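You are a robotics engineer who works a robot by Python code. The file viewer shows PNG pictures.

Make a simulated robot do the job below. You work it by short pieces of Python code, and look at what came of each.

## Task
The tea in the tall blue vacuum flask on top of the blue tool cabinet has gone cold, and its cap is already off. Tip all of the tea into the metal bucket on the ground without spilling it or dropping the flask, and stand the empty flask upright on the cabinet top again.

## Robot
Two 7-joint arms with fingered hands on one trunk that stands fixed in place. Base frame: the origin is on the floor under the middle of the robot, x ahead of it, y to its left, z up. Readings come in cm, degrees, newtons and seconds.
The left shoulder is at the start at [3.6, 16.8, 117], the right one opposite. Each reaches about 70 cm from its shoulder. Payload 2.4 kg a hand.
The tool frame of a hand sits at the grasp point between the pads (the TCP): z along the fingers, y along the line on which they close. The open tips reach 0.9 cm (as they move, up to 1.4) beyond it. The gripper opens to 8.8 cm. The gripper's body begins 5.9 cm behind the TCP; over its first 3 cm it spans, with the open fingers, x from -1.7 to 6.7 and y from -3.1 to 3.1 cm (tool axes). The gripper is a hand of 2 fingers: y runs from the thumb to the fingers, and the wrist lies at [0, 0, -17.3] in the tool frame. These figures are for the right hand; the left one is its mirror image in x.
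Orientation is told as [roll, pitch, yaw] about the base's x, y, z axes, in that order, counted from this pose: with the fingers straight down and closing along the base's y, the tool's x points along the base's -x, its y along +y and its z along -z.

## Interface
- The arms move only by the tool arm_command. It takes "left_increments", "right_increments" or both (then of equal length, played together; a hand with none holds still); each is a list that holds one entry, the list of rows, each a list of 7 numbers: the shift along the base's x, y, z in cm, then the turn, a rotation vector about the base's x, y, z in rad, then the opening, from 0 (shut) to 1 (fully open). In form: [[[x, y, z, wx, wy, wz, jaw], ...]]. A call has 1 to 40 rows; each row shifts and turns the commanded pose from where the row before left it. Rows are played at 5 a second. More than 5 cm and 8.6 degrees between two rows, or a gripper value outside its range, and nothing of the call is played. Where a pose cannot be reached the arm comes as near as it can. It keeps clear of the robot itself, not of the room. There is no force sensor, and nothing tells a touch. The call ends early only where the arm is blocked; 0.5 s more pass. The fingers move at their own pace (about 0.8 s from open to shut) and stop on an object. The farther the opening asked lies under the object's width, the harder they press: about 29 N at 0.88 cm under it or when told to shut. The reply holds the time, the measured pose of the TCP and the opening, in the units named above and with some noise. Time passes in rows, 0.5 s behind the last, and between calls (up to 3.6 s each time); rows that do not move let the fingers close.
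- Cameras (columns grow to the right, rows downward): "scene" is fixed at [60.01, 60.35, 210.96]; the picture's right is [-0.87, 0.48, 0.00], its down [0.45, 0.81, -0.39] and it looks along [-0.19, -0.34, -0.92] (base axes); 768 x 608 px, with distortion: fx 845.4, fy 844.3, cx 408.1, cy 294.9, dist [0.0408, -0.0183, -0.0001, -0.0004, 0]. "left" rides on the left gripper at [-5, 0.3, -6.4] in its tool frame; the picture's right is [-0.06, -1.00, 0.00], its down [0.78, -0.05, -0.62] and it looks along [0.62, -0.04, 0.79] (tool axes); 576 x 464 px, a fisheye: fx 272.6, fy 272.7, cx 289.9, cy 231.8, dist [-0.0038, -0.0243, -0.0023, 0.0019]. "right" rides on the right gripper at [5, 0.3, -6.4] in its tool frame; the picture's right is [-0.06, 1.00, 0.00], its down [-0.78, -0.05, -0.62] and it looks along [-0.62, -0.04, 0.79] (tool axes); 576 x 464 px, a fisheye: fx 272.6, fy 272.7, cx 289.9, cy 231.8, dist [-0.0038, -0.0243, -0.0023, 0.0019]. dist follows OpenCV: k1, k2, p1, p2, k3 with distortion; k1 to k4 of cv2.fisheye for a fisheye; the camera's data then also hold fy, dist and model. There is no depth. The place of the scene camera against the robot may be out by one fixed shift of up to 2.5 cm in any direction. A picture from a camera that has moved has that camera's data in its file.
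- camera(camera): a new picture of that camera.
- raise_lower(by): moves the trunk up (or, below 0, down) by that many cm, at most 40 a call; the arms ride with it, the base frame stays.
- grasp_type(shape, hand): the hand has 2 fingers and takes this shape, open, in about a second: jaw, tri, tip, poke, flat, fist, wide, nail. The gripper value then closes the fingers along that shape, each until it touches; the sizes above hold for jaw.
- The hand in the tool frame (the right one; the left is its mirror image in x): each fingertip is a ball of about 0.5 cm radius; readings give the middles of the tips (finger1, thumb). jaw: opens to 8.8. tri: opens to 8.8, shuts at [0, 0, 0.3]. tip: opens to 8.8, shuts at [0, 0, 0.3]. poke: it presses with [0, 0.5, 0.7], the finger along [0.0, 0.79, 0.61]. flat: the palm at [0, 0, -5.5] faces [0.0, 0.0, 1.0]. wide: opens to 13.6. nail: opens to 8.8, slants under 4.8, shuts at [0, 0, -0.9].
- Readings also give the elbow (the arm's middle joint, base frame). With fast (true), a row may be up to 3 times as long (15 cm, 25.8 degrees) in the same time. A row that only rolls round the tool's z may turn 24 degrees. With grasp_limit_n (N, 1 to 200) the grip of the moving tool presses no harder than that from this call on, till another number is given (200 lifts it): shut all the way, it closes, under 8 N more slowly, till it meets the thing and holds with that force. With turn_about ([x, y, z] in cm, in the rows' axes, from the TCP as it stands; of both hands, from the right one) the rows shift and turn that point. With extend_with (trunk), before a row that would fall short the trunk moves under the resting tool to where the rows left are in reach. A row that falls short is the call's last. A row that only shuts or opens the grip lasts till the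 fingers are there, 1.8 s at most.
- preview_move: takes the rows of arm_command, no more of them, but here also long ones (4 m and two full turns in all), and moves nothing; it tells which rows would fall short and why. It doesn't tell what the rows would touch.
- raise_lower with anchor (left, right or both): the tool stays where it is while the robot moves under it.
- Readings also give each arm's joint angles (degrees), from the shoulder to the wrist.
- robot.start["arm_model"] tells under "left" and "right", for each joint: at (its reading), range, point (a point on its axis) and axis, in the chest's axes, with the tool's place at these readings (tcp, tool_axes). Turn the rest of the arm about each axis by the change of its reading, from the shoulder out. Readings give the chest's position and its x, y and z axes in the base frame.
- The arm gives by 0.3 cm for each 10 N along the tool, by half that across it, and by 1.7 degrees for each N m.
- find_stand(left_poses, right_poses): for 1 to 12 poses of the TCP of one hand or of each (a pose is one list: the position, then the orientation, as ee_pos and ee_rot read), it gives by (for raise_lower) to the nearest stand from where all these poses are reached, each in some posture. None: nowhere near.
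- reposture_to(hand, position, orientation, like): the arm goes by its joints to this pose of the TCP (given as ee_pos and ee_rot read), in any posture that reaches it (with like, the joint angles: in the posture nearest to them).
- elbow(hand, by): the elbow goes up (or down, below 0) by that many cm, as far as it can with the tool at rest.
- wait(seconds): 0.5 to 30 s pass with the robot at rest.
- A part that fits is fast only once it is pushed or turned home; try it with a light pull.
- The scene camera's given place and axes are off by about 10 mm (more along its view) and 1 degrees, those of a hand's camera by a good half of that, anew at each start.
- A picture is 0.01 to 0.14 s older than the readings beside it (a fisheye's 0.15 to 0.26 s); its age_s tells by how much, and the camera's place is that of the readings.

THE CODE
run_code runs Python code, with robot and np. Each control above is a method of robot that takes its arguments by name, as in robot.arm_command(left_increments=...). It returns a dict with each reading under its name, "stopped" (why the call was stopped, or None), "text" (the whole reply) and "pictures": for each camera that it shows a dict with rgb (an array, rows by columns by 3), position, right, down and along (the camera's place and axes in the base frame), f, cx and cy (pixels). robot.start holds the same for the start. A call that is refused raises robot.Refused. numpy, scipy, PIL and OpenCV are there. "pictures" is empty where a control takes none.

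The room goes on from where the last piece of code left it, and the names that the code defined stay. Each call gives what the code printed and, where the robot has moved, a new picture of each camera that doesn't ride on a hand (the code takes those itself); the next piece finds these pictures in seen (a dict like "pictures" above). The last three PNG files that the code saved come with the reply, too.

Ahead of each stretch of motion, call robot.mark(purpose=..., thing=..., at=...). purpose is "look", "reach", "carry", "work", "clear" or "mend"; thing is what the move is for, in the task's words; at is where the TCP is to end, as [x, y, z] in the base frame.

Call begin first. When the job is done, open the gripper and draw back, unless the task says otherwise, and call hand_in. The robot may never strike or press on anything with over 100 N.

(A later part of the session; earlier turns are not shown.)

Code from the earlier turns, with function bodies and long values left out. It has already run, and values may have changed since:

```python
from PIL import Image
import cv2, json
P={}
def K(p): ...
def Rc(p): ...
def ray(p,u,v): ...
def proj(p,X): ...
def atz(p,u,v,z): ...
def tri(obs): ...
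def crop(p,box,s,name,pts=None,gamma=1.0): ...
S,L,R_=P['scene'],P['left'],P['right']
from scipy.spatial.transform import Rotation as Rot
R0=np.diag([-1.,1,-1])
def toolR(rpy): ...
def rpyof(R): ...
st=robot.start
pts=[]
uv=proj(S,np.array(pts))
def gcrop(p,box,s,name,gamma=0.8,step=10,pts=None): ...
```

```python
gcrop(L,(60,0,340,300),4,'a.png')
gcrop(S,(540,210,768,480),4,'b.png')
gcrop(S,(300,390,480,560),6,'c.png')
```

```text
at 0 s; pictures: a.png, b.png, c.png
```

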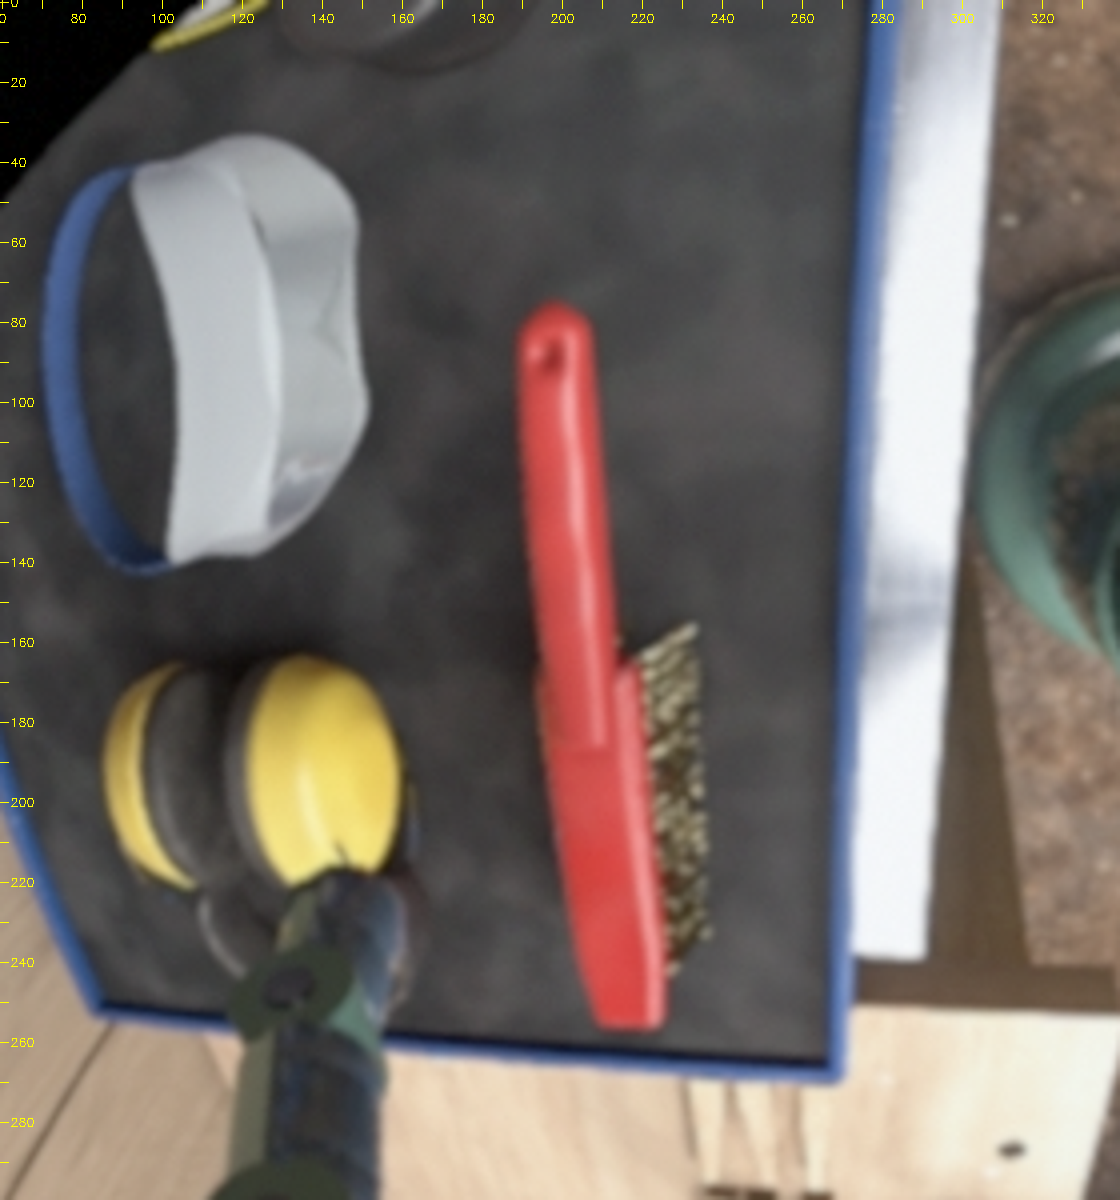

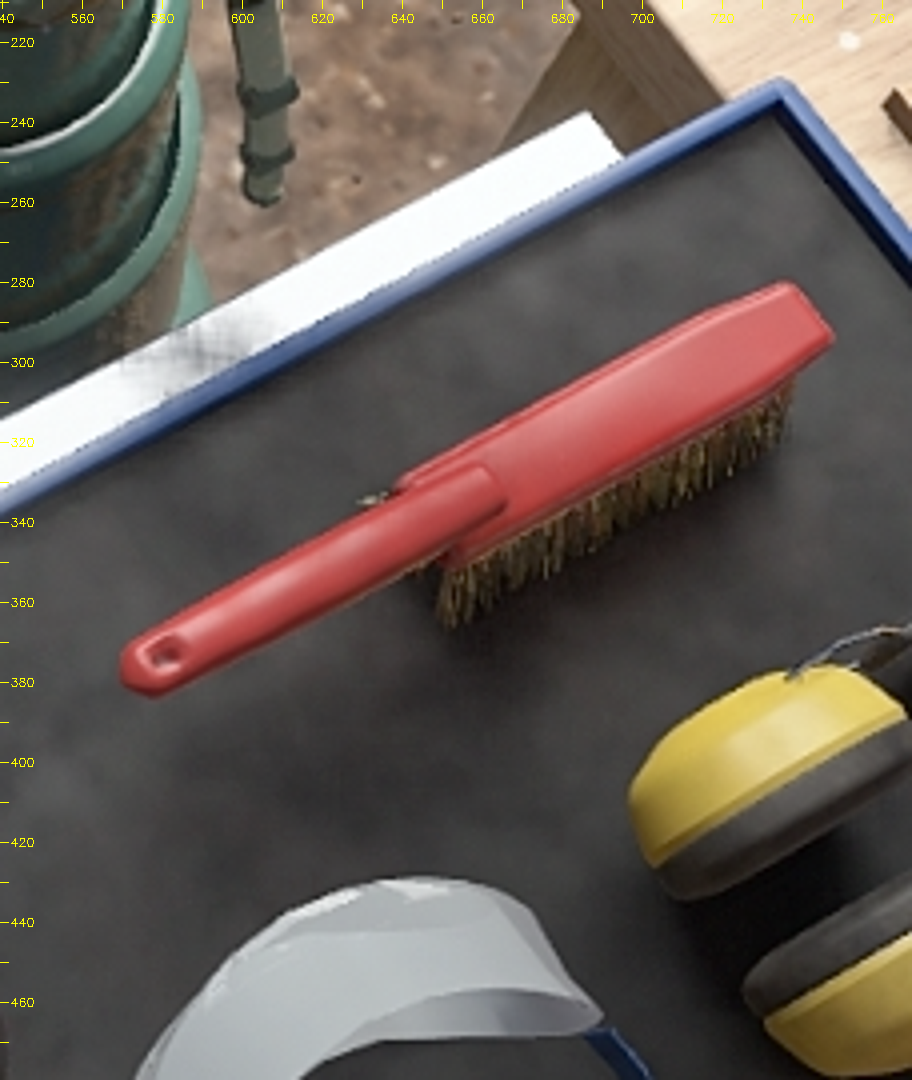

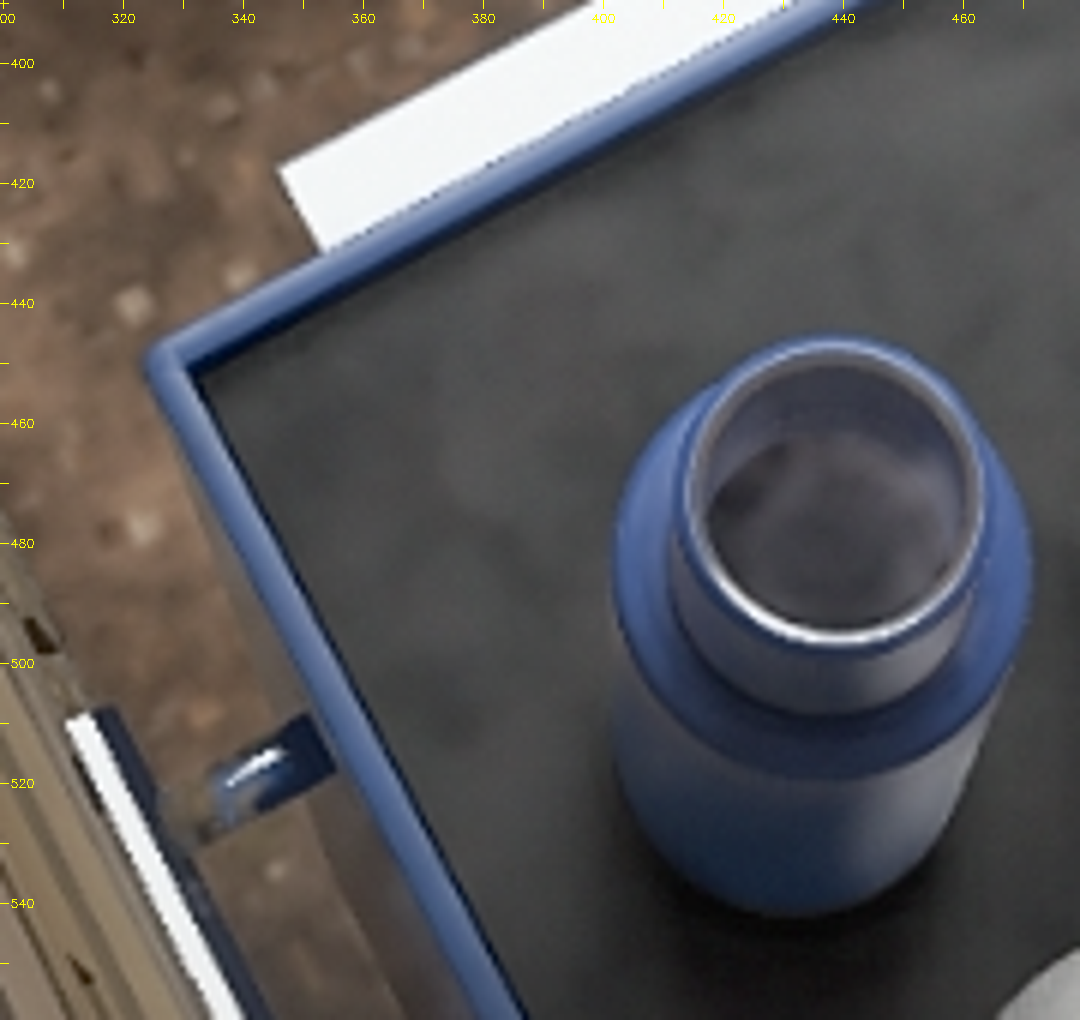

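```python
from scipy.optimize import least_squares
def cp(box,s,x,y): return (box[0]+x/s-0.5, box[1]+y/s-0.5)
Sa=lambda x,y:cp((100,0),5,x,y); Rb=lambda x,y:cp((20,10),5,x,y); Rcc=lambda x,y:cp((380,120),6,x,y)
Lc=lambda x,y:cp((280,0),4,x,y); La=lambda x,y:cp((60,0),4,x,y); Sb=lambda x,y:cp((540,210),4,x,y); Sc=lambda x,y:cp((300,390),6,x,y)
Sk=lambda x,y:cp((260,200),6,x,y); Sf=lambda x,y:cp((380,420),6,x,y); Rf=lambda x,y:cp((440,80),6,x,y)
feat={
 'spot':({'scene':Sk(520,608),'right':Rb(1027,252),'left':Lc(494,249)},0.5),
 'spot2':({'scene':Sk(427,731),'right':Rb(1067,307)},0.4),
 'dp1':({'scene':Sa(1075,920),'right':Rb(677,255),'left':Lc(719,378)},0.2),
 'dp2':({'scene':Sa(722,1160),'right':Rb(749,448),'left':Lc(722,218)},0.2),
 'dp3':({'scene':Sa(845,625),'right':Rb(505,347),'left':Lc(843,404)},None),
 'dp4':({'scene':Sa(487,853),'right':Rb(578,534),'left':Lc(850,246)},None),
 'dph':({'scene':Sa(545,582),'right':Rb(453,488),'left':Lc(906,344)},None),
 'cr1':({'scene':Sa(228,352),'right':Rb(335,635),'left':Lc(1018,338)},None),
 'cr2':({'scene':Sa(684,140),'right':Rb(272,410),'left':Lc(992,505)},None),
 'hole':({'scene':Sb(165,652),'left':La(548,354)},None),
 'cabB':({'scene':Sb(781,88),'left':La(836,1074)},None),
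 'hB':({'scene':Sb(588,112),'left':La(925,958)},None),
 'hF':({'scene':Sc(279,168),'right':Rcc(225,352)},None),
 'knob':({'scene':Sf(778,1010),'right':Rcc(1047,343)},None),
 'cap':({'scene':Sf(812,305),'right':Rf(570,325)},None),
 'brE':({'scene':Sb(812,308),'left':La(628,1026)},None),
}
known=[('scene',pts[4],(393.1,123.5),1.5),('scene',pts[0],(605.1,256.5),1.5),('scene',pts[1],(552,185.5),2),('scene',pts[2],(619.3,124.5),3),
       ('right',pts[4],(432,207),5),('right',pts[5],(150,222),5),('left',pts[0],(146,229),5),('left',pts[1],(432,243),5)]
def adj(p,x):
    q=dict(p); Rr=Rot.from_rotvec(np.radians(x[3:6])).as_matrix()
    q['position']=p['position']+x[:3]
    for k in('right','down','along'): q[k]=Rr@p[k]
    return q
names=list(feat); cams=['scene','left','right']
X0=np.array([tri([(P[c],*uv) for c,uv in feat[n][0].items()])[0] for n in names])
def resid(x):
    C={c:adj(P[c],x[6*i:6*i+6]) for i,c in enumerate(cams)}
    X=x[18:].reshape(-1,3); r=[]
    for n,Xn in zip(names,X):
        for c,uv in feat[n][0].items(): r+=list((proj(C[c],Xn)[0]-uv)/0.8)
        if feat[n][1] is not None: r.append((Xn[2]-feat[n][1])/0.4)
    for c,Xk,uv,s in known: r+=list((proj(C[c],Xk)[0]-uv)/s)
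    r+=list(x[:3]/1.5)+list(x[3:6]/0.8)
    for i in(1,2): r+=list(x[6*i:6*i+3]/0.4)+list(x[6*i+3:6*i+6]/0.5)
    return np.array(r)
sol=least_squares(resid,np.r_[np.zeros(18),X0.ravel()],loss='soft_l1')
print(sol.x[:18].reshape(3,6).round(2)); print(sol.cost)
C={c:adj(P[c],sol.x[6*i:6*i+6]) for i,c in enumerate(cams)}
for n,Xn in zip(names,sol.x[18:].reshape(-1,3)):
    print(n,Xn.round(1),[(c,(proj(C[c],Xn)[0]-uv).round(1).tolist()) for c,uv in feat[n][0].items()])
for c,Xk,uv,s in known: print(c,(proj(C[c],Xk)[0]-uv).round(1))
```

```text
[[ 0.71 -0.67 -3.77 -0.22  0.33  0.02]
 [ 0.29  0.06 -0.17 -0.19 -0.02  0.02]
 [ 0.31  0.29  0.29  0.05 -0.44 -0.26]]
10.18809194634429
spot [ 32.2 -24.3   0.5] [('scene', [0.1, -0.0]), ('right', [0.2, 0.2]), ('left', [0.3, -0.1])]
spot2 [ 38.5 -21.1   0.4] [('scene', [0.0, -0.1]), ('right', [0.2, 0.1])]
dp1 [ 23.6 -60.8   0.2] [('scene', [-0.4, -0.2]), ('right', [0.3, -0.3]), ('left', [-0.7, 0.2])]
dp2 [ 47.1 -56.6   0.1] [('scene', [0.2, -0.8]), ('right', [0.4, 0.5]), ('left', [-0.7, -0.5])]
dp3 [ 27.3 -80.9   5.6] [('scene', [0.0, 0.3]), ('right', [-0.4, -0.2]), ('left', [0.3, 0.1])]
dp4 [ 50.9 -77.4   4.7] [('scene', [0.1, 0.3]), ('right', [-0.3, 0.4]), ('left', [0.1, 0.5])]
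dph [ 40.9 -92.2   5.1] [('scene', [-0.1, 0.2]), ('right', [-0.0, -0.3]), ('left', [0.5, 0.1])]
cr1 [  51.1 -105.2   17.2] [('scene', [-0.0, -0.0]), ('right', [0.0, -0.3]), ('left', [0.2, -0.3])]
cr2 [  23.3 -105.7   18.2] [('scene', [0.1, 0.1]), ('right', [-0.4, 0.2]), ('left', [-0.2, -0.0])]
hole [ 24.7  41.  103.7] [('scene', [0.1, -0.0]), ('left', [0.0, -0.1])]
cabB [-9.1 32.7 97.1] [('scene', [-0.0, 0.5]), ('left', [0.4, 0.4])]
hB [-5.1 28.8 92.6] [('scene', [0.1, -0.5]), ('left', [-0.4, -0.5])]
hF [53.1 28.8 92.9] [('scene', [-0.3, -0.0]), ('right', [0.3, -0.3])]
knob [ 46.3  58.8 102.2] [('scene', [0.2, -0.0]), ('right', [-0.3, 0.2])]
cap [ 38.4  47.4 102.3] [('scene', [0.0, -0.0]), ('right', [-0.1, 0.1])]
brE [ -1.7  41.1 102.1] [('scene', [-0.0, 0.1]), ('left', [0.1, 0.1])]
scene [-0.1 -0.1]
scene [-0.5  0.6]
scene [ 2.3 -1.1]
scene [-2.6  0.7]
right [ 0.5 -1.4]
right [-0.4  3.4]
left [-0.4 -2.9]
left [-1.8  1.2]
at 0 s; pictures: none, as the robot has not moved
```

```python
S2,L2,R2=C['scene'],C['left'],C['right']
def circ(cx,cy,z,r,n=120):
    a=np.linspace(0,2*np.pi,n,endpoint=False); return np.c_[cx+r*np.cos(a),cy+r*np.sin(a),np.full(n,z)]
def dcirc(p,uv,cx,cy,z,r):
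    q=proj(p,circ(cx,cy,z,r,720)); d=np.linalg.norm(q-uv,axis=1); i=d.argmin()
    t=q[(i+1)%720]-q[i-1]; t/=np.linalg.norm(t); e=np.array(uv)-q[i]
    return e[0]*t[1]-e[1]*t[0]
def dsil(p,uv,cx,cy,r):
    d=ray(p,*uv); o=p['position']; n=np.array([-d[1],d[0]]); n/=np.linalg.norm(n)
    dist=abs(n@(np.array([cx,cy])-o[:2])); return (dist-r)*p['f']/np.linalg.norm([cx-o[0],cy-o[1],110-o[2]])
top_s=[Sf(*q) for q in[(355,153),(197,320),(514,320),(355,480),(243,205),(468,205),(240,430),(470,430)]]
sh_s=[Sf(*q) for q in[(133,385),(553,385),(345,598),(190,235),(195,535),(490,540)]]
bot_s=[Sf(*q) for q in[(310,736),(200,697),(420,700),(137,590)]]
bot_r=[Rcc(*q) for q in[(652,360),(680,280),(745,229)]]
side_r=[Rcc(*q) for q in[(700,455),(800,570),(950,728),(850,290),(1000,425),(1080,500)]]
neck_r=[Rcc(*q) for q in[(1030,790),(1100,880),(1150,640),(1170,665)]]
top_r=[Rcc(*q) for q in[(1117,905),(1130,850),(1160,805)]]
sh_r=[Rcc(*q) for q in[(1000,782),(1132,590)]]
def rf(x):
    cx,cy,z0,z1,z2,rb,rn=x; r=[]
    r+=[dcirc(S2,u,cx,cy,z2,rn) for u in top_s]+[dcirc(S2,u,cx,cy,z1,rb) for u in sh_s]+[dcirc(S2,u,cx,cy,z0,rb) for u in bot_s]
    r+=[dcirc(R2,u,cx,cy,z0,rb) for u in bot_r]+[dsil(R2,u,cx,cy,rb) for u in side_r]+[dsil(R2,u,cx,cy,rn) for u in neck_r]+[dcirc(R2,u,cx,cy,z2,rn) for u in top_r]+[dcirc(R2,u,cx,cy,z1,rb) for u in sh_r]
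    return np.array(r)
s=least_squares(rf,[48,46,96,114,120,3.8,2.8]); print('flask',s.x.round(2),s.fun.round(1)); FL=s.x
rim_s=[Sk(*q) for q in[(470,140),(128,440),(808,440),(450,760),(240,215),(700,205),(215,680),(740,625),(600,728)]]
rim_r=[Rb(*q) for q in[(833,295),(1010,123),(1000,445),(1163,275),(885,170),(885,402),(1120,390)]]
rim_l=[Lc(*q) for q in[(548,122),(670,250),(570,362),(442,230),(630,155),(645,330)]]
def rb_(x): return np.array([dcirc(S2,u,*x) for u in rim_s]+[dcirc(R2,u,*x) for u in rim_r]+[dcirc(L2,u,*x) for u in rim_l])
s=least_squares(rb_,[34,-24,26,13]); print('bucket',s.x.round(2),s.fun.round(1)); BK=s.x
for uv in [Rb(1290,522),Rb(1000,550),Rb(700,600)]: print('wall base',atz(R2,*uv,0).round(1))
print('cab',atz(S2,*Sc(157,358),97.2).round(1),atz(S2,*Sc(200,378),96).round(1))
cx,cy,z0,z1,z2,rb,rn=FL
m=np.r_[circ(cx,cy,z0,rb,40),circ(cx,cy,z1,rb,40),circ(cx,cy,z2,rn,40)]
gcrop(S2,(380,420,580,608),5,'a.png',pts=proj(S2,m)); gcrop(R2,(440,80,576,290),5,'b.png',pts=proj(R2,m))
```

```text
flask [ 49.27  45.94  97.67 114.85 120.03   3.87   2.74] [-1.7  0.9 -0.4  0.7  0.1 -1.2  0.8  0.4  1.   0.5  0.3  0.8  0.5  0.2
 -1.8 -1.8 -1.1 -0.3  0.1  0.5  0.8  0.8  1.4 -1.4 -1.1 -0.9 -0.1  0.2
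 -0.9 -0.3 -0.3 -4.   2.5  3.5 -0.4  0.5]
bucket [ 34.19 -21.74  25.    13.58] [ 0.5  1.   0.3  0.1 -0.6 -1.2 -1.2  0.4  0.6 -0.1 -0.7 -0.1  0.4 -1.
  0.7 -0.3 -0.2  0.8  1.1 -0.5 -0.8  0.8]
wall base [63.1 -1.8  0. ]
wall base [ 62.8 -31.6   0. ]
wall base [ 62.5 -66.7   0. ]
cab [57.6 32.5 97.2] [57. 33. 96.]
at 0 s; pictures: a.png, b.png
```

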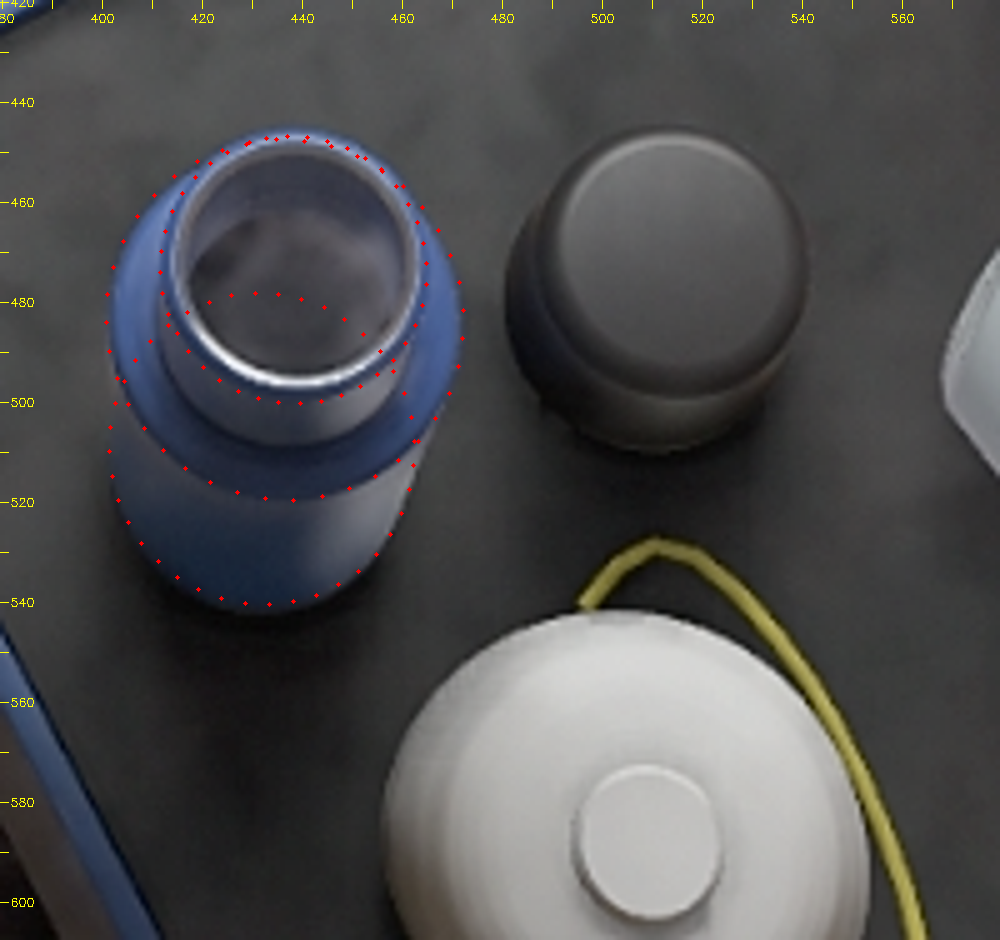

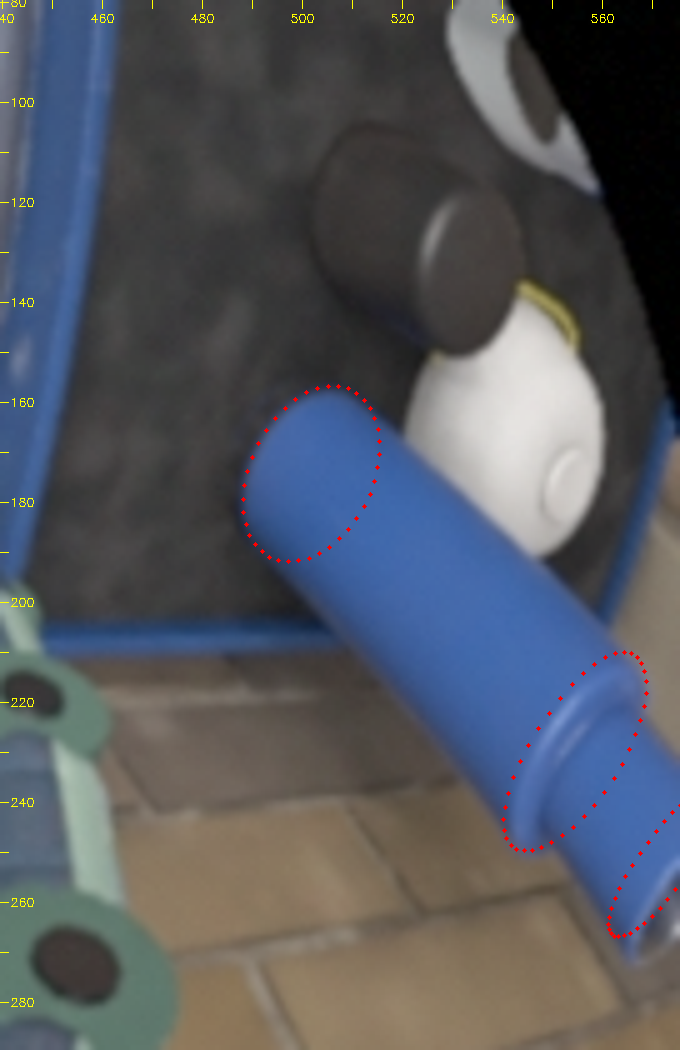

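```python
import time
def fs(poses):
    try:
        r=robot.find_stand(left_poses=[list(map(float,p)) for p in poses]); return r
    except robot.Refused as e: return {'text':'REF '+str(e)}
t=time.time()
r=fs([[49.3,45.9,108,0,-90,40]]); print({k:v for k,v in r.items() if k!='pictures'}, time.time()-t)
for x,z in [(30,50),(30,40),(30,30),(30,20),(30,10),(30,5),(45,50),(45,40),(45,30),(45,20),(45,10),(55,50),(55,40),(55,30),(55,20),(65,50),(65,40),(65,30)]:
    r=fs([[x,25,z,0,0,0]]); print(x,z,r['text'][:200])
```

```text
{'stopped': None, 'text': 'by: 0.0', 'by': 0.0} 0.0873253345489502
30 50 by: -20.0
30 40 by: -30.0
30 30 by: -40.0
30 20 by: -40.0
30 10 by: None
30 5 by: None
45 50 by: -30.0
45 40 by: -40.0
45 30 by: -40.0
45 20 by: None
45 10 by: None
55 50 by: -40.0
55 40 by: -40.0
55 30 by: None
55 20 by: None
65 50 by: None
65 40 by: None
65 30 by: None
at 0 s; pictures: scene
```

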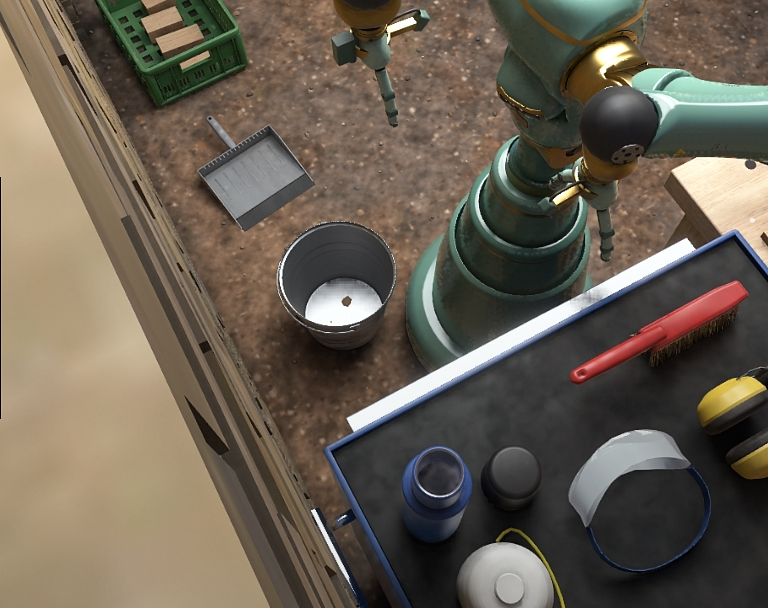

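```python
AM=robot.start['arm_model']
def fk(h,q,full=False):
    m=AM[h]; T=np.eye(4); Ts=[]
    for i in range(7):
        a=np.array(m['axis'][i]); a/=np.linalg.norm(a); p=np.array(m['point'][i])
        Ri=Rot.from_rotvec(a*np.radians(q[i]-m['at'][i])).as_matrix()
        Ti=np.eye(4); Ti[:3,:3]=Ri; Ti[:3,3]=p-Ri@p
        Ts.append(T[:3,:3]@p+T[:3,3]); T=T@Ti
    pos=T[:3,:3]@np.array(m['tcp'])+T[:3,3]; Rt=T[:3,:3]@np.array(m['tool_axes']).T
    return (pos,Rt,np.array(Ts)) if full else (pos,Rt)
pp=np.array(AM['left']['point']); print('upper',np.linalg.norm(pp[3]-pp[1]),'fore',np.linalg.norm(pp[5]-pp[3]))
for q4 in(2,10,20): 
    _,_,J=fk('left',[0,0,0,q4,0,0,0],True); print(q4,np.linalg.norm(J[5]-J[1]),J.round(1).tolist())
print(fk('left',[0,0,0,0,0,0,0]))
def ok(p): return fs([p]).get('by') is not None
# lowest reachable z of a straight-down hand: wrist lies on a sphere round the shoulder
W=[]
for x,y in[(25,25),(30,25),(40,25),(50,25),(55,25),(58,17),(40,40),(40,0),(35,-10),(45,-10),(25,45)]:
    lo,hi=0,70
    if not ok([x,y,hi,0,0,0]): print(x,y,'no'); continue
    for _ in range(8):
        m=(lo+hi)/2
        if ok([x,y,m,0,0,0]): hi=m
        else: lo=m
    W.append([x,y,hi+17.3]); print(W[-1])
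W=np.array(W)
s=least_squares(lambda x:np.linalg.norm(W-x[:3],axis=1)-x[3],[5,17,77,52]); print(s.x,s.fun.round(1))
```

```text
upper 27.179527221789563 fore 25.104668888475704
2 52.08180492937113 [[1.7, 10.2, 0.0], [1.7, 16.6, 0.0], [1.7, 16.6, -8.1], [4.5, 16.6, -27.0], [2.1, 16.7, -35.1], [2.7, 16.7, -52.0], [2.9, 16.7, -57.5]]
10 52.275894473014624 [[1.7, 10.2, 0.0], [1.7, 16.6, 0.0], [1.7, 16.6, -8.1], [4.5, 16.6, -27.0], [3.2, 16.7, -35.3], [6.2, 16.7, -52.0], [7.2, 16.7, -57.4]]
20 52.16093066613837 [[1.7, 10.2, 0.0], [1.7, 16.6, 0.0], [1.7, 16.6, -8.1], [4.5, 16.6, -27.0], [4.7, 16.7, -35.4], [10.5, 16.7, -51.4], [12.4, 16.7, -56.5]]
(array([  1.88432453,  16.70526756, -69.25253411]), array([[ 6.94456476e-05,  9.99999077e-01,  2.55309300e-03],
       [ 9.99966295e-01, -1.09149940e-04,  1.49374280e-03],
       [ 1.49497190e-03,  2.48879441e-03, -9.99965120e-01]]))
[25, 25, 29.33125]
[30, 25, 31.2453125]
[40, 25, 36.7140625]
[50, 25, 46.284375]
[55, 25, 53.940625]
[58, 17, 59.1359375]
[40, 40, 43.003125]
[40, 0, 39.4484375]
[35, -10, 41.909375]
[45, -10, 51.4796875]
[25, 45, 37.8078125]
[11.16798824 16.84147032 76.84723026 50.09584232] [ 0.1 -0.1 -0.  -0.   0.  -0.   0.   0.  -0.  -0.  -0. ]
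at 0 s; pictures: scene
```

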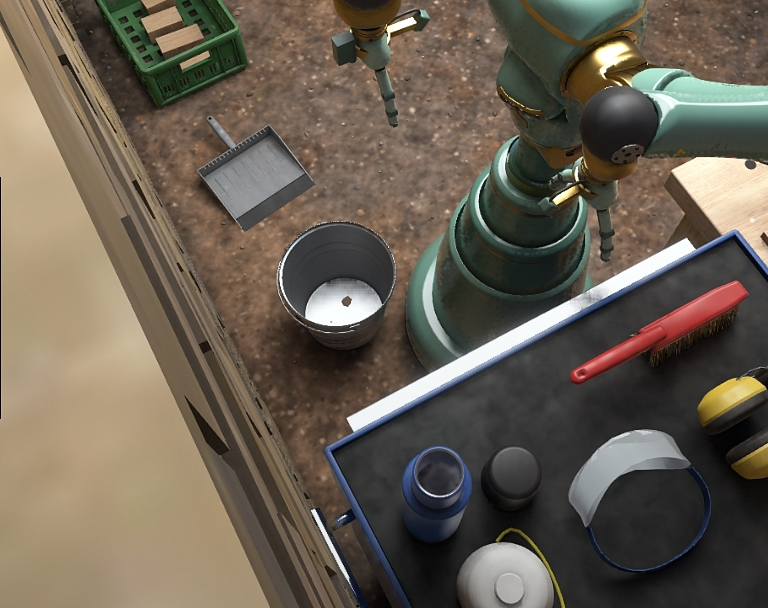

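```python
LIM=np.array(AM['left']['range'])
def chest_of(r): return np.array(r['chest position']),np.array(r['chest axes']).T
CH0=chest_of(robot.start)
def chest_model(by):
    # rough guess between the two known stands
    f=np.clip(-by/40,0,1); th=np.radians(3.8+16*f); Rm=Rot.from_rotvec([0,th,0]).as_matrix()
    sh=np.array([3.6+7.6*f,16.9,117.1+by]); return sh-Rm@np.array([1.7,16.6,0]),Rm
def fkb(q,ch,h='left'):
    p,R,J=fk(h,q,True); return ch[0]+ch[1]@p,ch[1]@R,ch[0]+J@ch[1].T
def ik(pos,R,ch,q0,elbow=None,we=0.02,h='left'):
    def f(q):
        p,Rq,J=fkb(q,ch,h); r=list(p-pos)+list(Rot.from_matrix(Rq@R.T).as_rotvec()*30)
        if elbow is not None: r+=list(we*(J[3]-elbow))
        r+=list(0.0005*(q-q0)); return r
    s=least_squares(f,np.clip(q0,LIM[:,0]+.01,LIM[:,1]-.01),bounds=(LIM[:,0],LIM[:,1]))
    return s.x,np.linalg.norm(s.fun[:6]),fkb(s.x,ch,h)[2]
def sideR(psi,roll=0,pitch=0):
    # fingers level at heading psi, camera up; roll>0 tips the flask's top to the hand's right
    return Rot.from_euler('z',psi,degrees=True).as_matrix()@Rot.from_euler('y',pitch,degrees=True).as_matrix()@Rot.from_euler('x',roll,degrees=True).as_matrix()@toolR([0,-90,0])
rng=np.random.default_rng(0)
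def allik(pos,R,ch,elbow):
    out=[]
    for i in range(14):
        q,e,J=ik(np.array(pos),R,ch,rng.uniform(LIM[:,0],LIM[:,1]),np.array(elbow))
        if e<0.3 and not any(np.abs(q-o[0]).max()<15 for o in out): out.append((q,J[3]))
    for q,el in out: print('   ',q.round(0),el.round(1))
for psi in(30,55,80):
    print('grasp',psi); allik([49.3,45.9,109.5],sideR(psi),CH0,[20,25,90])
for roll in(0,70,135):
    print('pour',roll); allik([44,-12,40],sideR(-45,roll),chest_model(-40),[15,20,50])
def rows_between(p0,R0_,p1,R1,n,jaw):
    w=Rot.from_matrix(R1@R0_.T).as_rotvec()/n; d=(np.array(p1)-p0)/n
    return [[*map(float,d),*map(float,w),jaw] for _ in range(n)]
p0=np.array(st['left_ee_pos']); Rs=toolR(st['left_ee_rot'])
r=robot.preview_move(left_increments=[rows_between(p0,Rs,[42.4,36.1,110],sideR(55),16,1.0)]); print({k:v for k,v in r.items() if k!='pictures'})
```

```text
grasp 30
    [ 37.  76. -40. 100. 164.  49.   5.] [  9.9  42.7 111.4]
    [  59.  -10.   66.  100. -164.   49. -154.] [ 26.3  14.5 102.5]
    [ 32.  13.  32. 100.   7. -41.  80.] [17.9 24.6 95.3]
    [  46.   78.  -51.  100.  -15.  -50. -172.] [ 10.1  43.  112.6]
grasp 55
    [ 35.  14.  17.  94. 135.  50. -53.] [19.3 24.5 96.3]
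    [ -66.  119.   45.   94.    5.  -83. -153.] [ 18.2  39.6 120.5]
    [ 35.  14.  17.  94. -45. -50. 127.] [19.3 24.4 96.3]
grasp 80
    [ -66.  142.   32.   73. -142.   95.   35.] [ 25.2  32.4 122.7]
    [ 100.   48. -118.   73. -164.  102.   22.] [ 23.6  35.3 118. ]
    [  87.  -20.   96.   73.  164.  -27. -158.] [ 29.8  10.5 113.9]
    [ 47.  16.   4.  73. -71. -73. 151.] [ 23.4  24.6 100.2]
    [  81.   50.  -86.   73.   -4. -103. -172.] [ 22.5  36.  113.2]
    [ 47.  15.   5.  73. 109.  72. -30.] [ 23.4  24.4 100.1]
pour 0
    [ 28.   6. -55.  71.  28.  20.  74.] [16.9 17.5 50.6]
    [ 21.  -1. -40.  71. 164. -18. -74.] [14.1 14.9 50.2]
    [  28.    6.  -54.   71. -154.  -19. -104.] [16.7 17.3 50.5]
pour 70
    [  33.    9.  -63.   71. -133.  -23.  172.] [18.6 18.5 51. ]
    [ 28.   6. -55.  71.  29.  20.   4.] [16.9 17.5 50.6]
    [  21.   -1.  -40.   71.  164.  -18. -144.] [14.1 14.9 50.2]
    [  27.    5.  -52.   71. -160.  -19. -171.] [16.3 17.1 50.5]
pour 135
    [ 27.   5. -53.  71.  22.  19. -57.] [16.5 17.2 50.5]
    [ 21.  -1. -40.  71. 164. -18. 151.] [14.1 14.9 50.2]
    [  29.    7.  -57.   71. -146.  -20.  115.] [17.3 17.8 50.7]
    [  12.  -23.   -5.   72.   95.  -39. -172.] [10.5  6.2 52.2]
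{'stopped': None, 'text': 'left hand would fall short: row 13, 14, 15, 16 (row 13: joint 1, 7 at its end (1 is at the shoulder); short by 1.7 cm and 7.0 degrees; another posture of the arm reaches the last pose; with extend_with the robot looks for a place from which the rows are in reach)\nleft fingertips at the last pose, as now bent (base frame): [[38.3, 39.1, 110.1], [46.4, 33.4, 110.1]]', 'left hand would fall short': 'row 13, 14, 15, 16 (row 13: joint 1, 7 at its end (1 is at the shoulder); short by 1.7 cm and 7.0 degrees; another posture of the arm reaches the last pose; with extend_with the robot looks for a place from which the rows are in reach)', 'left fingertips at the last pose, as now bent (base frame)': [[38.3, 39.1, 110.1], [46.4, 33.4, 110.1]]}
at 0 s; pictures: scene
```

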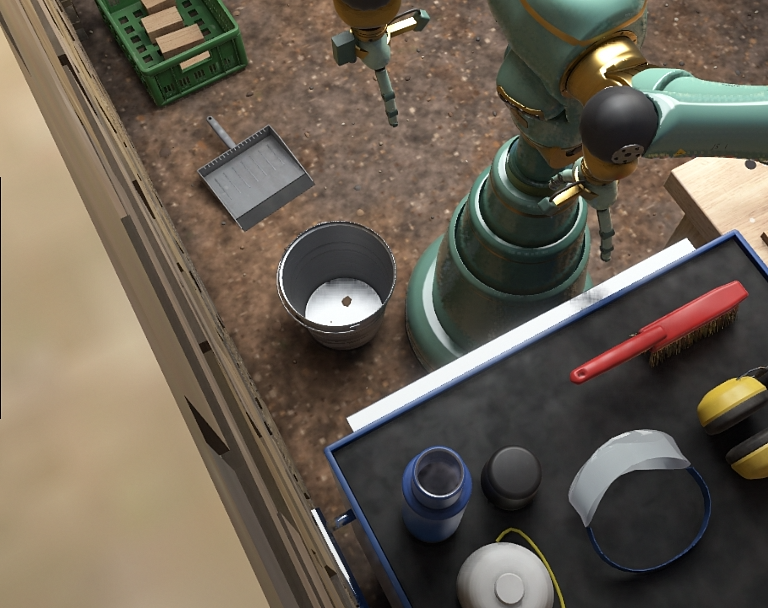

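```python
Rr=toolR(st['right_ee_rot']); pr=np.array(st['right_ee_pos'])
def to_tool(p,uv,R,pos,xplane):
    d=R.T@ray(p,*uv); o=R.T@(p['position']-pos); t=(xplane-o[0])/d[0]; return (o+t*d).round(2)
for n,uv in dict(f_dip=(446,218),f_pip=(454.5,272),t_dip=(135,235),t_pip=(130,285),f_base=(404,402),t_base=(175,402)).items(): print(n,to_tool(R2,uv,Rr,pr,0.85))
# trunk at other heights: where is the shoulder?
def hand_pts(p,R,wide=7.9):
    loc=np.array([[0,wide,-0.5],[0,-wide,-0.5],[0,0,0.9],[-7,0,-7],[6,0,-8],[0,3,-7],[0,-3,-7]]); return p+loc@R.T
def ch_up(by):
    th=np.radians(max(0,3.8-0.4*by)); Rm=Rot.from_rotvec([0,th,0]).as_matrix()
    sh=np.array([28.4*np.sin(th)+1.7,16.9,117.1+by]); return sh-Rm@np.array([1.7,16.6,0]),Rm
ch=ch_up(10)
qs,e,_=ik(p0+[0,0,10],Rs,ch,np.array(st['left_joint angles'])); print(qs.round(0),e)
psi=50; zd=np.array([np.cos(np.radians(psi)),np.sin(np.radians(psi)),0]); G=np.array([49.3,45.9,109.5])
for q0 in([30,10,15,95,135,40,-50],[30,10,15,95,-45,-40,127]):
    qp,e,J=ik(G-11*zd+[0,0,2],sideR(psi),ch,np.array(q0,float),np.array([12,20,95])); print('pre',qp.round(0),e,J[3].round(1))
    for t in np.linspace(0,1,11):
        p,R,J=fkb(qs+(qp-qs)*t,ch); H=hand_pts(p,R)
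        print('  ',round(t,1),p.round(0),'z',R[:,2].round(2),'el',J[3].round(0),'wr',J[5].round(0),'dfl %.1f'%min(np.hypot(np.maximum(np.hypot(H[:,0]-49.3,H[:,1]-45.9)-3.8,0),np.maximum(H[:,2]-121,0))),'xmax %.0f'%H[:,0].max())
```

```text
f_dip [ 0.85  4.26 -1.43]
f_pip [ 0.85  3.57 -3.31]
t_dip [ 0.85 -4.23 -1.43]
t_pip [ 0.85 -3.5  -3.26]
f_base [ 0.85  1.75 -5.74]
t_base [ 0.85 -1.67 -5.69]
[  12.  134.   13.  100.  139. -104.  107.] 1.0615973075885291e-05
pre [ 10.   3.  13. 111. 125.  47. -45.] 0.0006539801144876451 [  8.9  19.1 101. ]
   0.0 [ 23.  31. 137.] z [-0.  0. -1.] el [  0.  36. 147.] wr [ 23.  31. 155.] dfl 28.5 xmax 30
   0.1 [ 28.  30. 134.] z [ 0.23 -0.27 -0.93] el [  1.  40. 142.] wr [ 24.  35. 151.] dfl 20.5 xmax 33
   0.2 [ 33.  29. 133.] z [ 0.43 -0.51 -0.74] el [  3.  42. 137.] wr [ 25.  38. 146.] dfl 15.9 xmax 37
   0.3 [ 37.  29. 133.] z [ 0.6  -0.66 -0.46] el [  4.  44. 131.] wr [ 27.  40. 141.] dfl 14.6 xmax 42
   0.4 [ 40.  29. 133.] z [ 0.72 -0.68 -0.12] el [  5.  44. 125.] wr [ 28.  41. 135.] dfl 14.6 xmax 45
   0.5 [ 42.  31. 133.] z [ 0.8  -0.57  0.19] el [  6.  42. 119.] wr [ 29.  41. 130.] dfl 12.8 xmax 46
   0.6 [ 44.  33. 132.] z [ 0.84 -0.33  0.42] el [  7.  40. 113.] wr [ 29.  39. 125.] dfl 10.0 xmax 46
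   0.7 [ 45.  36. 129.] z [ 0.85 -0.02  0.53] el [  8.  36. 108.] wr [ 30.  36. 120.] dfl 8.5 xmax 46
   0.8 [ 45.  38. 125.] z [0.82 0.31 0.49] el [  8.  31. 105.] wr [ 31.  33. 116.] dfl 4.9 xmax 47
   0.9 [ 44.  39. 119.] z [0.75 0.59 0.3 ] el [  9.  25. 102.] wr [ 31.  29. 113.] dfl 4.1 xmax 48
   1.0 [ 42.  37. 112.] z [ 0.64  0.77 -0.  ] el [  9.  19. 101.] wr [ 31.  24. 112.] dfl 6.3 xmax 48
pre [ 10.   3.  13. 111. -55. -47. 135.] 0.0006546959535514824 [  8.9  19.1 101. ]
   0.0 [ 23.  31. 137.] z [-0.  0. -1.] el [  0.  36. 147.] wr [ 23.  31. 155.] dfl 28.5 xmax 30
   0.1 [ 27.  36. 134.] z [ 0.17  0.07 -0.98] el [  1.  40. 142.] wr [ 24.  35. 151.] dfl 23.1 xmax 33
   0.2 [ 31.  41. 130.] z [ 0.34  0.14 -0.93] el [  3.  42. 137.] wr [ 25.  38. 146.] dfl 16.6 xmax 35
   0.3 [ 35.  44. 126.] z [ 0.49  0.22 -0.85] el [  4.  44. 131.] wr [ 27.  40. 141.] dfl 11.1 xmax 37
   0.4 [ 38.  46. 122.] z [ 0.61  0.3  -0.73] el [  5.  44. 125.] wr [ 28.  41. 135.] dfl 6.9 xmax 41
   0.5 [ 41.  47. 119.] z [ 0.7   0.39 -0.61] el [  6.  42. 119.] wr [ 29.  41. 130.] dfl 4.3 xmax 44
   0.6 [ 42.  47. 117.] z [ 0.74  0.48 -0.47] el [  7.  40. 113.] wr [ 29.  39. 125.] dfl 2.7 xmax 46
   0.7 [ 43.  46. 114.] z [ 0.76  0.56 -0.33] el [  8.  36. 108.] wr [ 30.  36. 120.] dfl 1.6 xmax 48
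   0.8 [ 43.  44. 113.] z [ 0.74  0.65 -0.21] el [  8.  31. 105.] wr [ 31.  33. 116.] dfl 1.6 xmax 48
   0.9 [ 43.  41. 112.] z [ 0.69  0.71 -0.09] el [  9.  25. 102.] wr [ 31.  29. 113.] dfl 3.2 xmax 48
   1.0 [ 42.  37. 112.] z [ 0.64  0.77 -0.  ] el [  9.  19. 101.] wr [ 31.  24. 112.] dfl 6.3 xmax 48
at 0 s; pictures: none, as the robot has not moved
```

```python
psi=50; zd=np.array([np.cos(np.radians(psi)),np.sin(np.radians(psi)),0]); G=np.array([49.3,45.9,110.0])
PRE=G-13*zd+[0,0,1]
qp,e,J=ik(PRE,sideR(psi),ch,np.array([10,3,13,111,125,47,-45.]),np.array([8,24,95])); print('pre',PRE.round(1),qp.round(0),e,J[3].round(1),rpyof(sideR(psi)))
for t in np.linspace(0,1,11):
    p,R,J=fkb(qs+(qp-qs)*t,ch); H=hand_pts(p,R,5.5)
    print('  ',round(t,1),p.round(0),'el',J[3].round(0),'wr',J[5].round(0),'dfl %.1f'%min(np.hypot(np.maximum(np.hypot(H[:,0]-49.3,H[:,1]-45.9)-3.8,0),np.maximum(H[:,2]-121,0))),'xmax %.0f'%H[:,0].max())
def track(q,way,ch_,n=6,verbose=True):
    # least-change joint tracking through waypoints (pos,psi,roll)
    for a,b in zip(way[:-1],way[1:]):
        a=np.array(a,float);b=np.array(b,float)
        for t in np.linspace(0,1,n+1)[1:]:
            w=a+(b-a)*t; q,e,J=ik(w[:3],sideR(w[3],w[4]),ch_,q)
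        if verbose: print(b,q.round(0),'err %.2f'%e,'el',J[3].round(0))
    return q
q=track(qp,[[*PRE,50,0],[*G,50,0],[49,45.5,114,50,0],[47,33,114,40,0],[46,20,112,25,0],[46,8,105,5,0],[45,-3,98,-20,0],[44,-10,95,-40,0]],ch)
for by in(0,-10,-20,-30,-40):
    q,e,J=ik(np.array([44,-10,95+by-10.]),sideR(-40),chest_model(by),q); print(by,q.round(0),round(e,2),J[3].round(0))
q=track(q,[[44,-10,45,-40,0],[44,-11.5,41,-45,30],[44,-11.5,37,-45,60],[44,-11.5,37,-45,90],[42,-14,42,-45,120],[40,-16,44,-45,140]],chest_model(-40))
```

```text
solution.py:74: UserWarning: Gimbal lock detected. Setting third angle to zero since it is not possible to uniquely determine all angles.
pre [ 40.9  35.9 111. ] [  5.  12.   4. 114. 125.  57. -36.] 2.9898868838393803e-05 [  6.8  22.6 101.1] [ 50. -90.   0.]
   0.0 [ 23.  31. 137.] el [  0.  36. 147.] wr [ 23.  31. 155.] dfl 29.1 xmax 30
   0.1 [ 29.  30. 134.] el [  1.  40. 142.] wr [ 25.  35. 150.] dfl 21.8 xmax 34
   0.2 [ 33.  29. 132.] el [  3.  42. 137.] wr [ 26.  38. 145.] dfl 17.2 xmax 36
   0.3 [ 37.  29. 131.] el [  4.  44. 132.] wr [ 27.  40. 140.] dfl 15.0 xmax 41
   0.4 [ 41.  29. 131.] el [  5.  44. 126.] wr [ 28.  40. 134.] dfl 14.0 xmax 44
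   0.5 [ 43.  30. 130.] el [  6.  43. 120.] wr [ 29.  39. 129.] dfl 12.7 xmax 46
   0.6 [ 45.  32. 129.] el [  6.  41. 115.] wr [ 30.  38. 123.] dfl 10.3 xmax 46
   0.7 [ 45.  34. 127.] el [  7.  37. 110.] wr [ 30.  35. 119.] dfl 6.9 xmax 46
   0.8 [ 45.  36. 123.] el [  7.  33. 106.] wr [ 30.  31. 115.] dfl 4.3 xmax 46
   0.9 [ 43.  37. 117.] el [  7.  28. 103.] wr [ 30.  27. 113.] dfl 6.0 xmax 46
   1.0 [ 41.  36. 111.] el [  7.  23. 101.] wr [ 30.  23. 111.] dfl 8.3 xmax 45
[ 49.3  45.9 110.   50.    0. ] [ 23.  21.   8.  80. 127.  42. -26.] err 0.00 el [ 14.  27. 105.]
[ 49.   45.5 114.   50.    0. ] [ 25.  23.   7.  87. 135.  47. -35.] err 0.00 el [ 15.  28. 106.]
[ 47.  33. 114.  40.   0.] [ 15.  15.  -1. 108. 134.  55. -41.] err 0.00 el [ 11.  24. 103.]
[ 46.  20. 112.  25.   0.] [ 10.   8. -15. 115. 130.  53. -42.] err 0.00 el [  9.  20. 101.]
[ 46.   8. 105.   5.   0.] [  5.   4. -26. 104. 121.  36. -29.] err 0.00 el [  7.  18. 100.]
[ 45.  -3.  98. -20.   0.] [  7.   0. -31.  85.  96.  11.  -2.] err 0.00 el [  7.  16. 101.]
[ 44. -10.  95. -40.   0.] [ 28.  10. -65.  68.  71.  20.  51.] err 0.00 el [ 15.  19. 104.]
0 [ 26.  10. -61.  74.  72.  18.  45.] 0.0 [15. 19. 93.]
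-10 [ 26.  11. -58.  78.  72.  16.  40.] 0.0 [15. 20. 82.]
-20 [ 25.  11. -55.  83.  72.  14.  36.] 0.0 [15. 20. 71.]
-30 [ 24.  11. -53.  86.  72.  13.  32.] 0.0 [15. 20. 61.]
-40 [ 24.  11. -52.  90.  71.  13.  30.] 0.0 [15. 20. 50.]
[ 44.  -11.5  41.  -45.   30. ] [ 34.  11. -65.  75.  55.  22.  25.] err 0.00 el [19. 20. 51.]
[ 44.  -11.5  37.  -45.   60. ] [ 36.   6. -68.  59.  43.  31.  10.] err 0.00 el [20. 17. 51.]
[ 44.  -11.5  37.  -45.   90. ] [ 33.   5. -62.  59.  34.  29. -16.] err 0.00 el [19. 17. 51.]
[ 42. -14.  42. -45. 120.] [ 22.   3. -50.  78.  22.  13. -48.] err 0.00 el [14. 16. 50.]
[ 40. -16.  44. -45. 140.] [ 16.  -2. -46.  84.  10.   8. -64.] err 0.00 el [11. 14. 50.]
at 0 s; pictures: none, as the robot has not moved
```

```python
def show(r):
    print({k:r[k] for k in('stopped','time','left_ee_pos','left_ee_rot','left_gripper_width','left_fingertips','left_joint angles','left_elbow','right_ee_pos','right_elbow','chest position','trunk travel left (down, up)') if k in r})
    if 'chest axes' in r: print('chest',r['chest axes'][0])
    extra=[l for l in r['text'].split('\n') if l.split(':')[0] not in robot.start]
    if extra: print(extra)
robot.mark(purpose='reach',thing='blue vacuum flask',at=[float(v) for v in PRE.round(1)])
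r=robot.raise_lower(by=10); show(r)
r=robot.reposture_to(hand='left',position=[float(v) for v in PRE],orientation=[0,-90,50],like=[float(v) for v in qp]); show(r); last=r
def shot(c,name=None,s=2):
    p=robot.camera(camera=c)['pictures'][c]
    if name:
        im=Image.fromarray(p['rgb']); im.resize((im.width*s,im.height*s),Image.LANCZOS).save(name)
    return p
L1=shot('left','a.png'); R1=shot('right','b.png')
```

```text
{'stopped': None, 'time': 1.7, 'left_ee_pos': [23.49, 30.86, 137.27], 'left_ee_rot': [0.0, 0.2, 0.1], 'left_gripper_width': 8.78, 'left_fingertips': [[-0.08, 4.96, 0.34], [0.07, -5.0, 0.24]], 'left_joint angles': [18.1, 135.2, 9.8, 102.2, 140.5, -104.0, 106.0], 'left_elbow': [-0.23, 35.46, 146.29], 'right_ee_pos': [35.44, 5.96, 138.45], 'right_elbow': [23.46, -13.0, 144.43], 'chest position': [1.14, 0.18, 127.09], 'trunk travel left (down, up)': [-50.0, 35.0]}
chest [0.9995, 0.0, -0.0325]
{'stopped': None, 'time': 6.2, 'left_ee_pos': [40.98, 36.07, 110.98], 'left_ee_rot': [-26.0, -89.9, 76.0], 'left_gripper_width': 8.78, 'left_fingertips': [[-0.08, 4.96, 0.34], [0.07, -5.0, 0.24]], 'left_joint angles': [11.1, 47.2, -24.6, 117.5, 138.0, 86.8, -9.9], 'left_elbow': [8.6, 35.77, 108.51], 'right_ee_pos': [35.39, 6.01, 138.58], 'right_elbow': [23.32, -13.23, 143.99], 'chest position': [1.05, 0.21, 127.21], 'trunk travel left (down, up)': [-50.0, 35.0]}
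chest [0.9995, -0.0001, -0.0325]
at 6 s; pictures: scene, a.png, b.png
```

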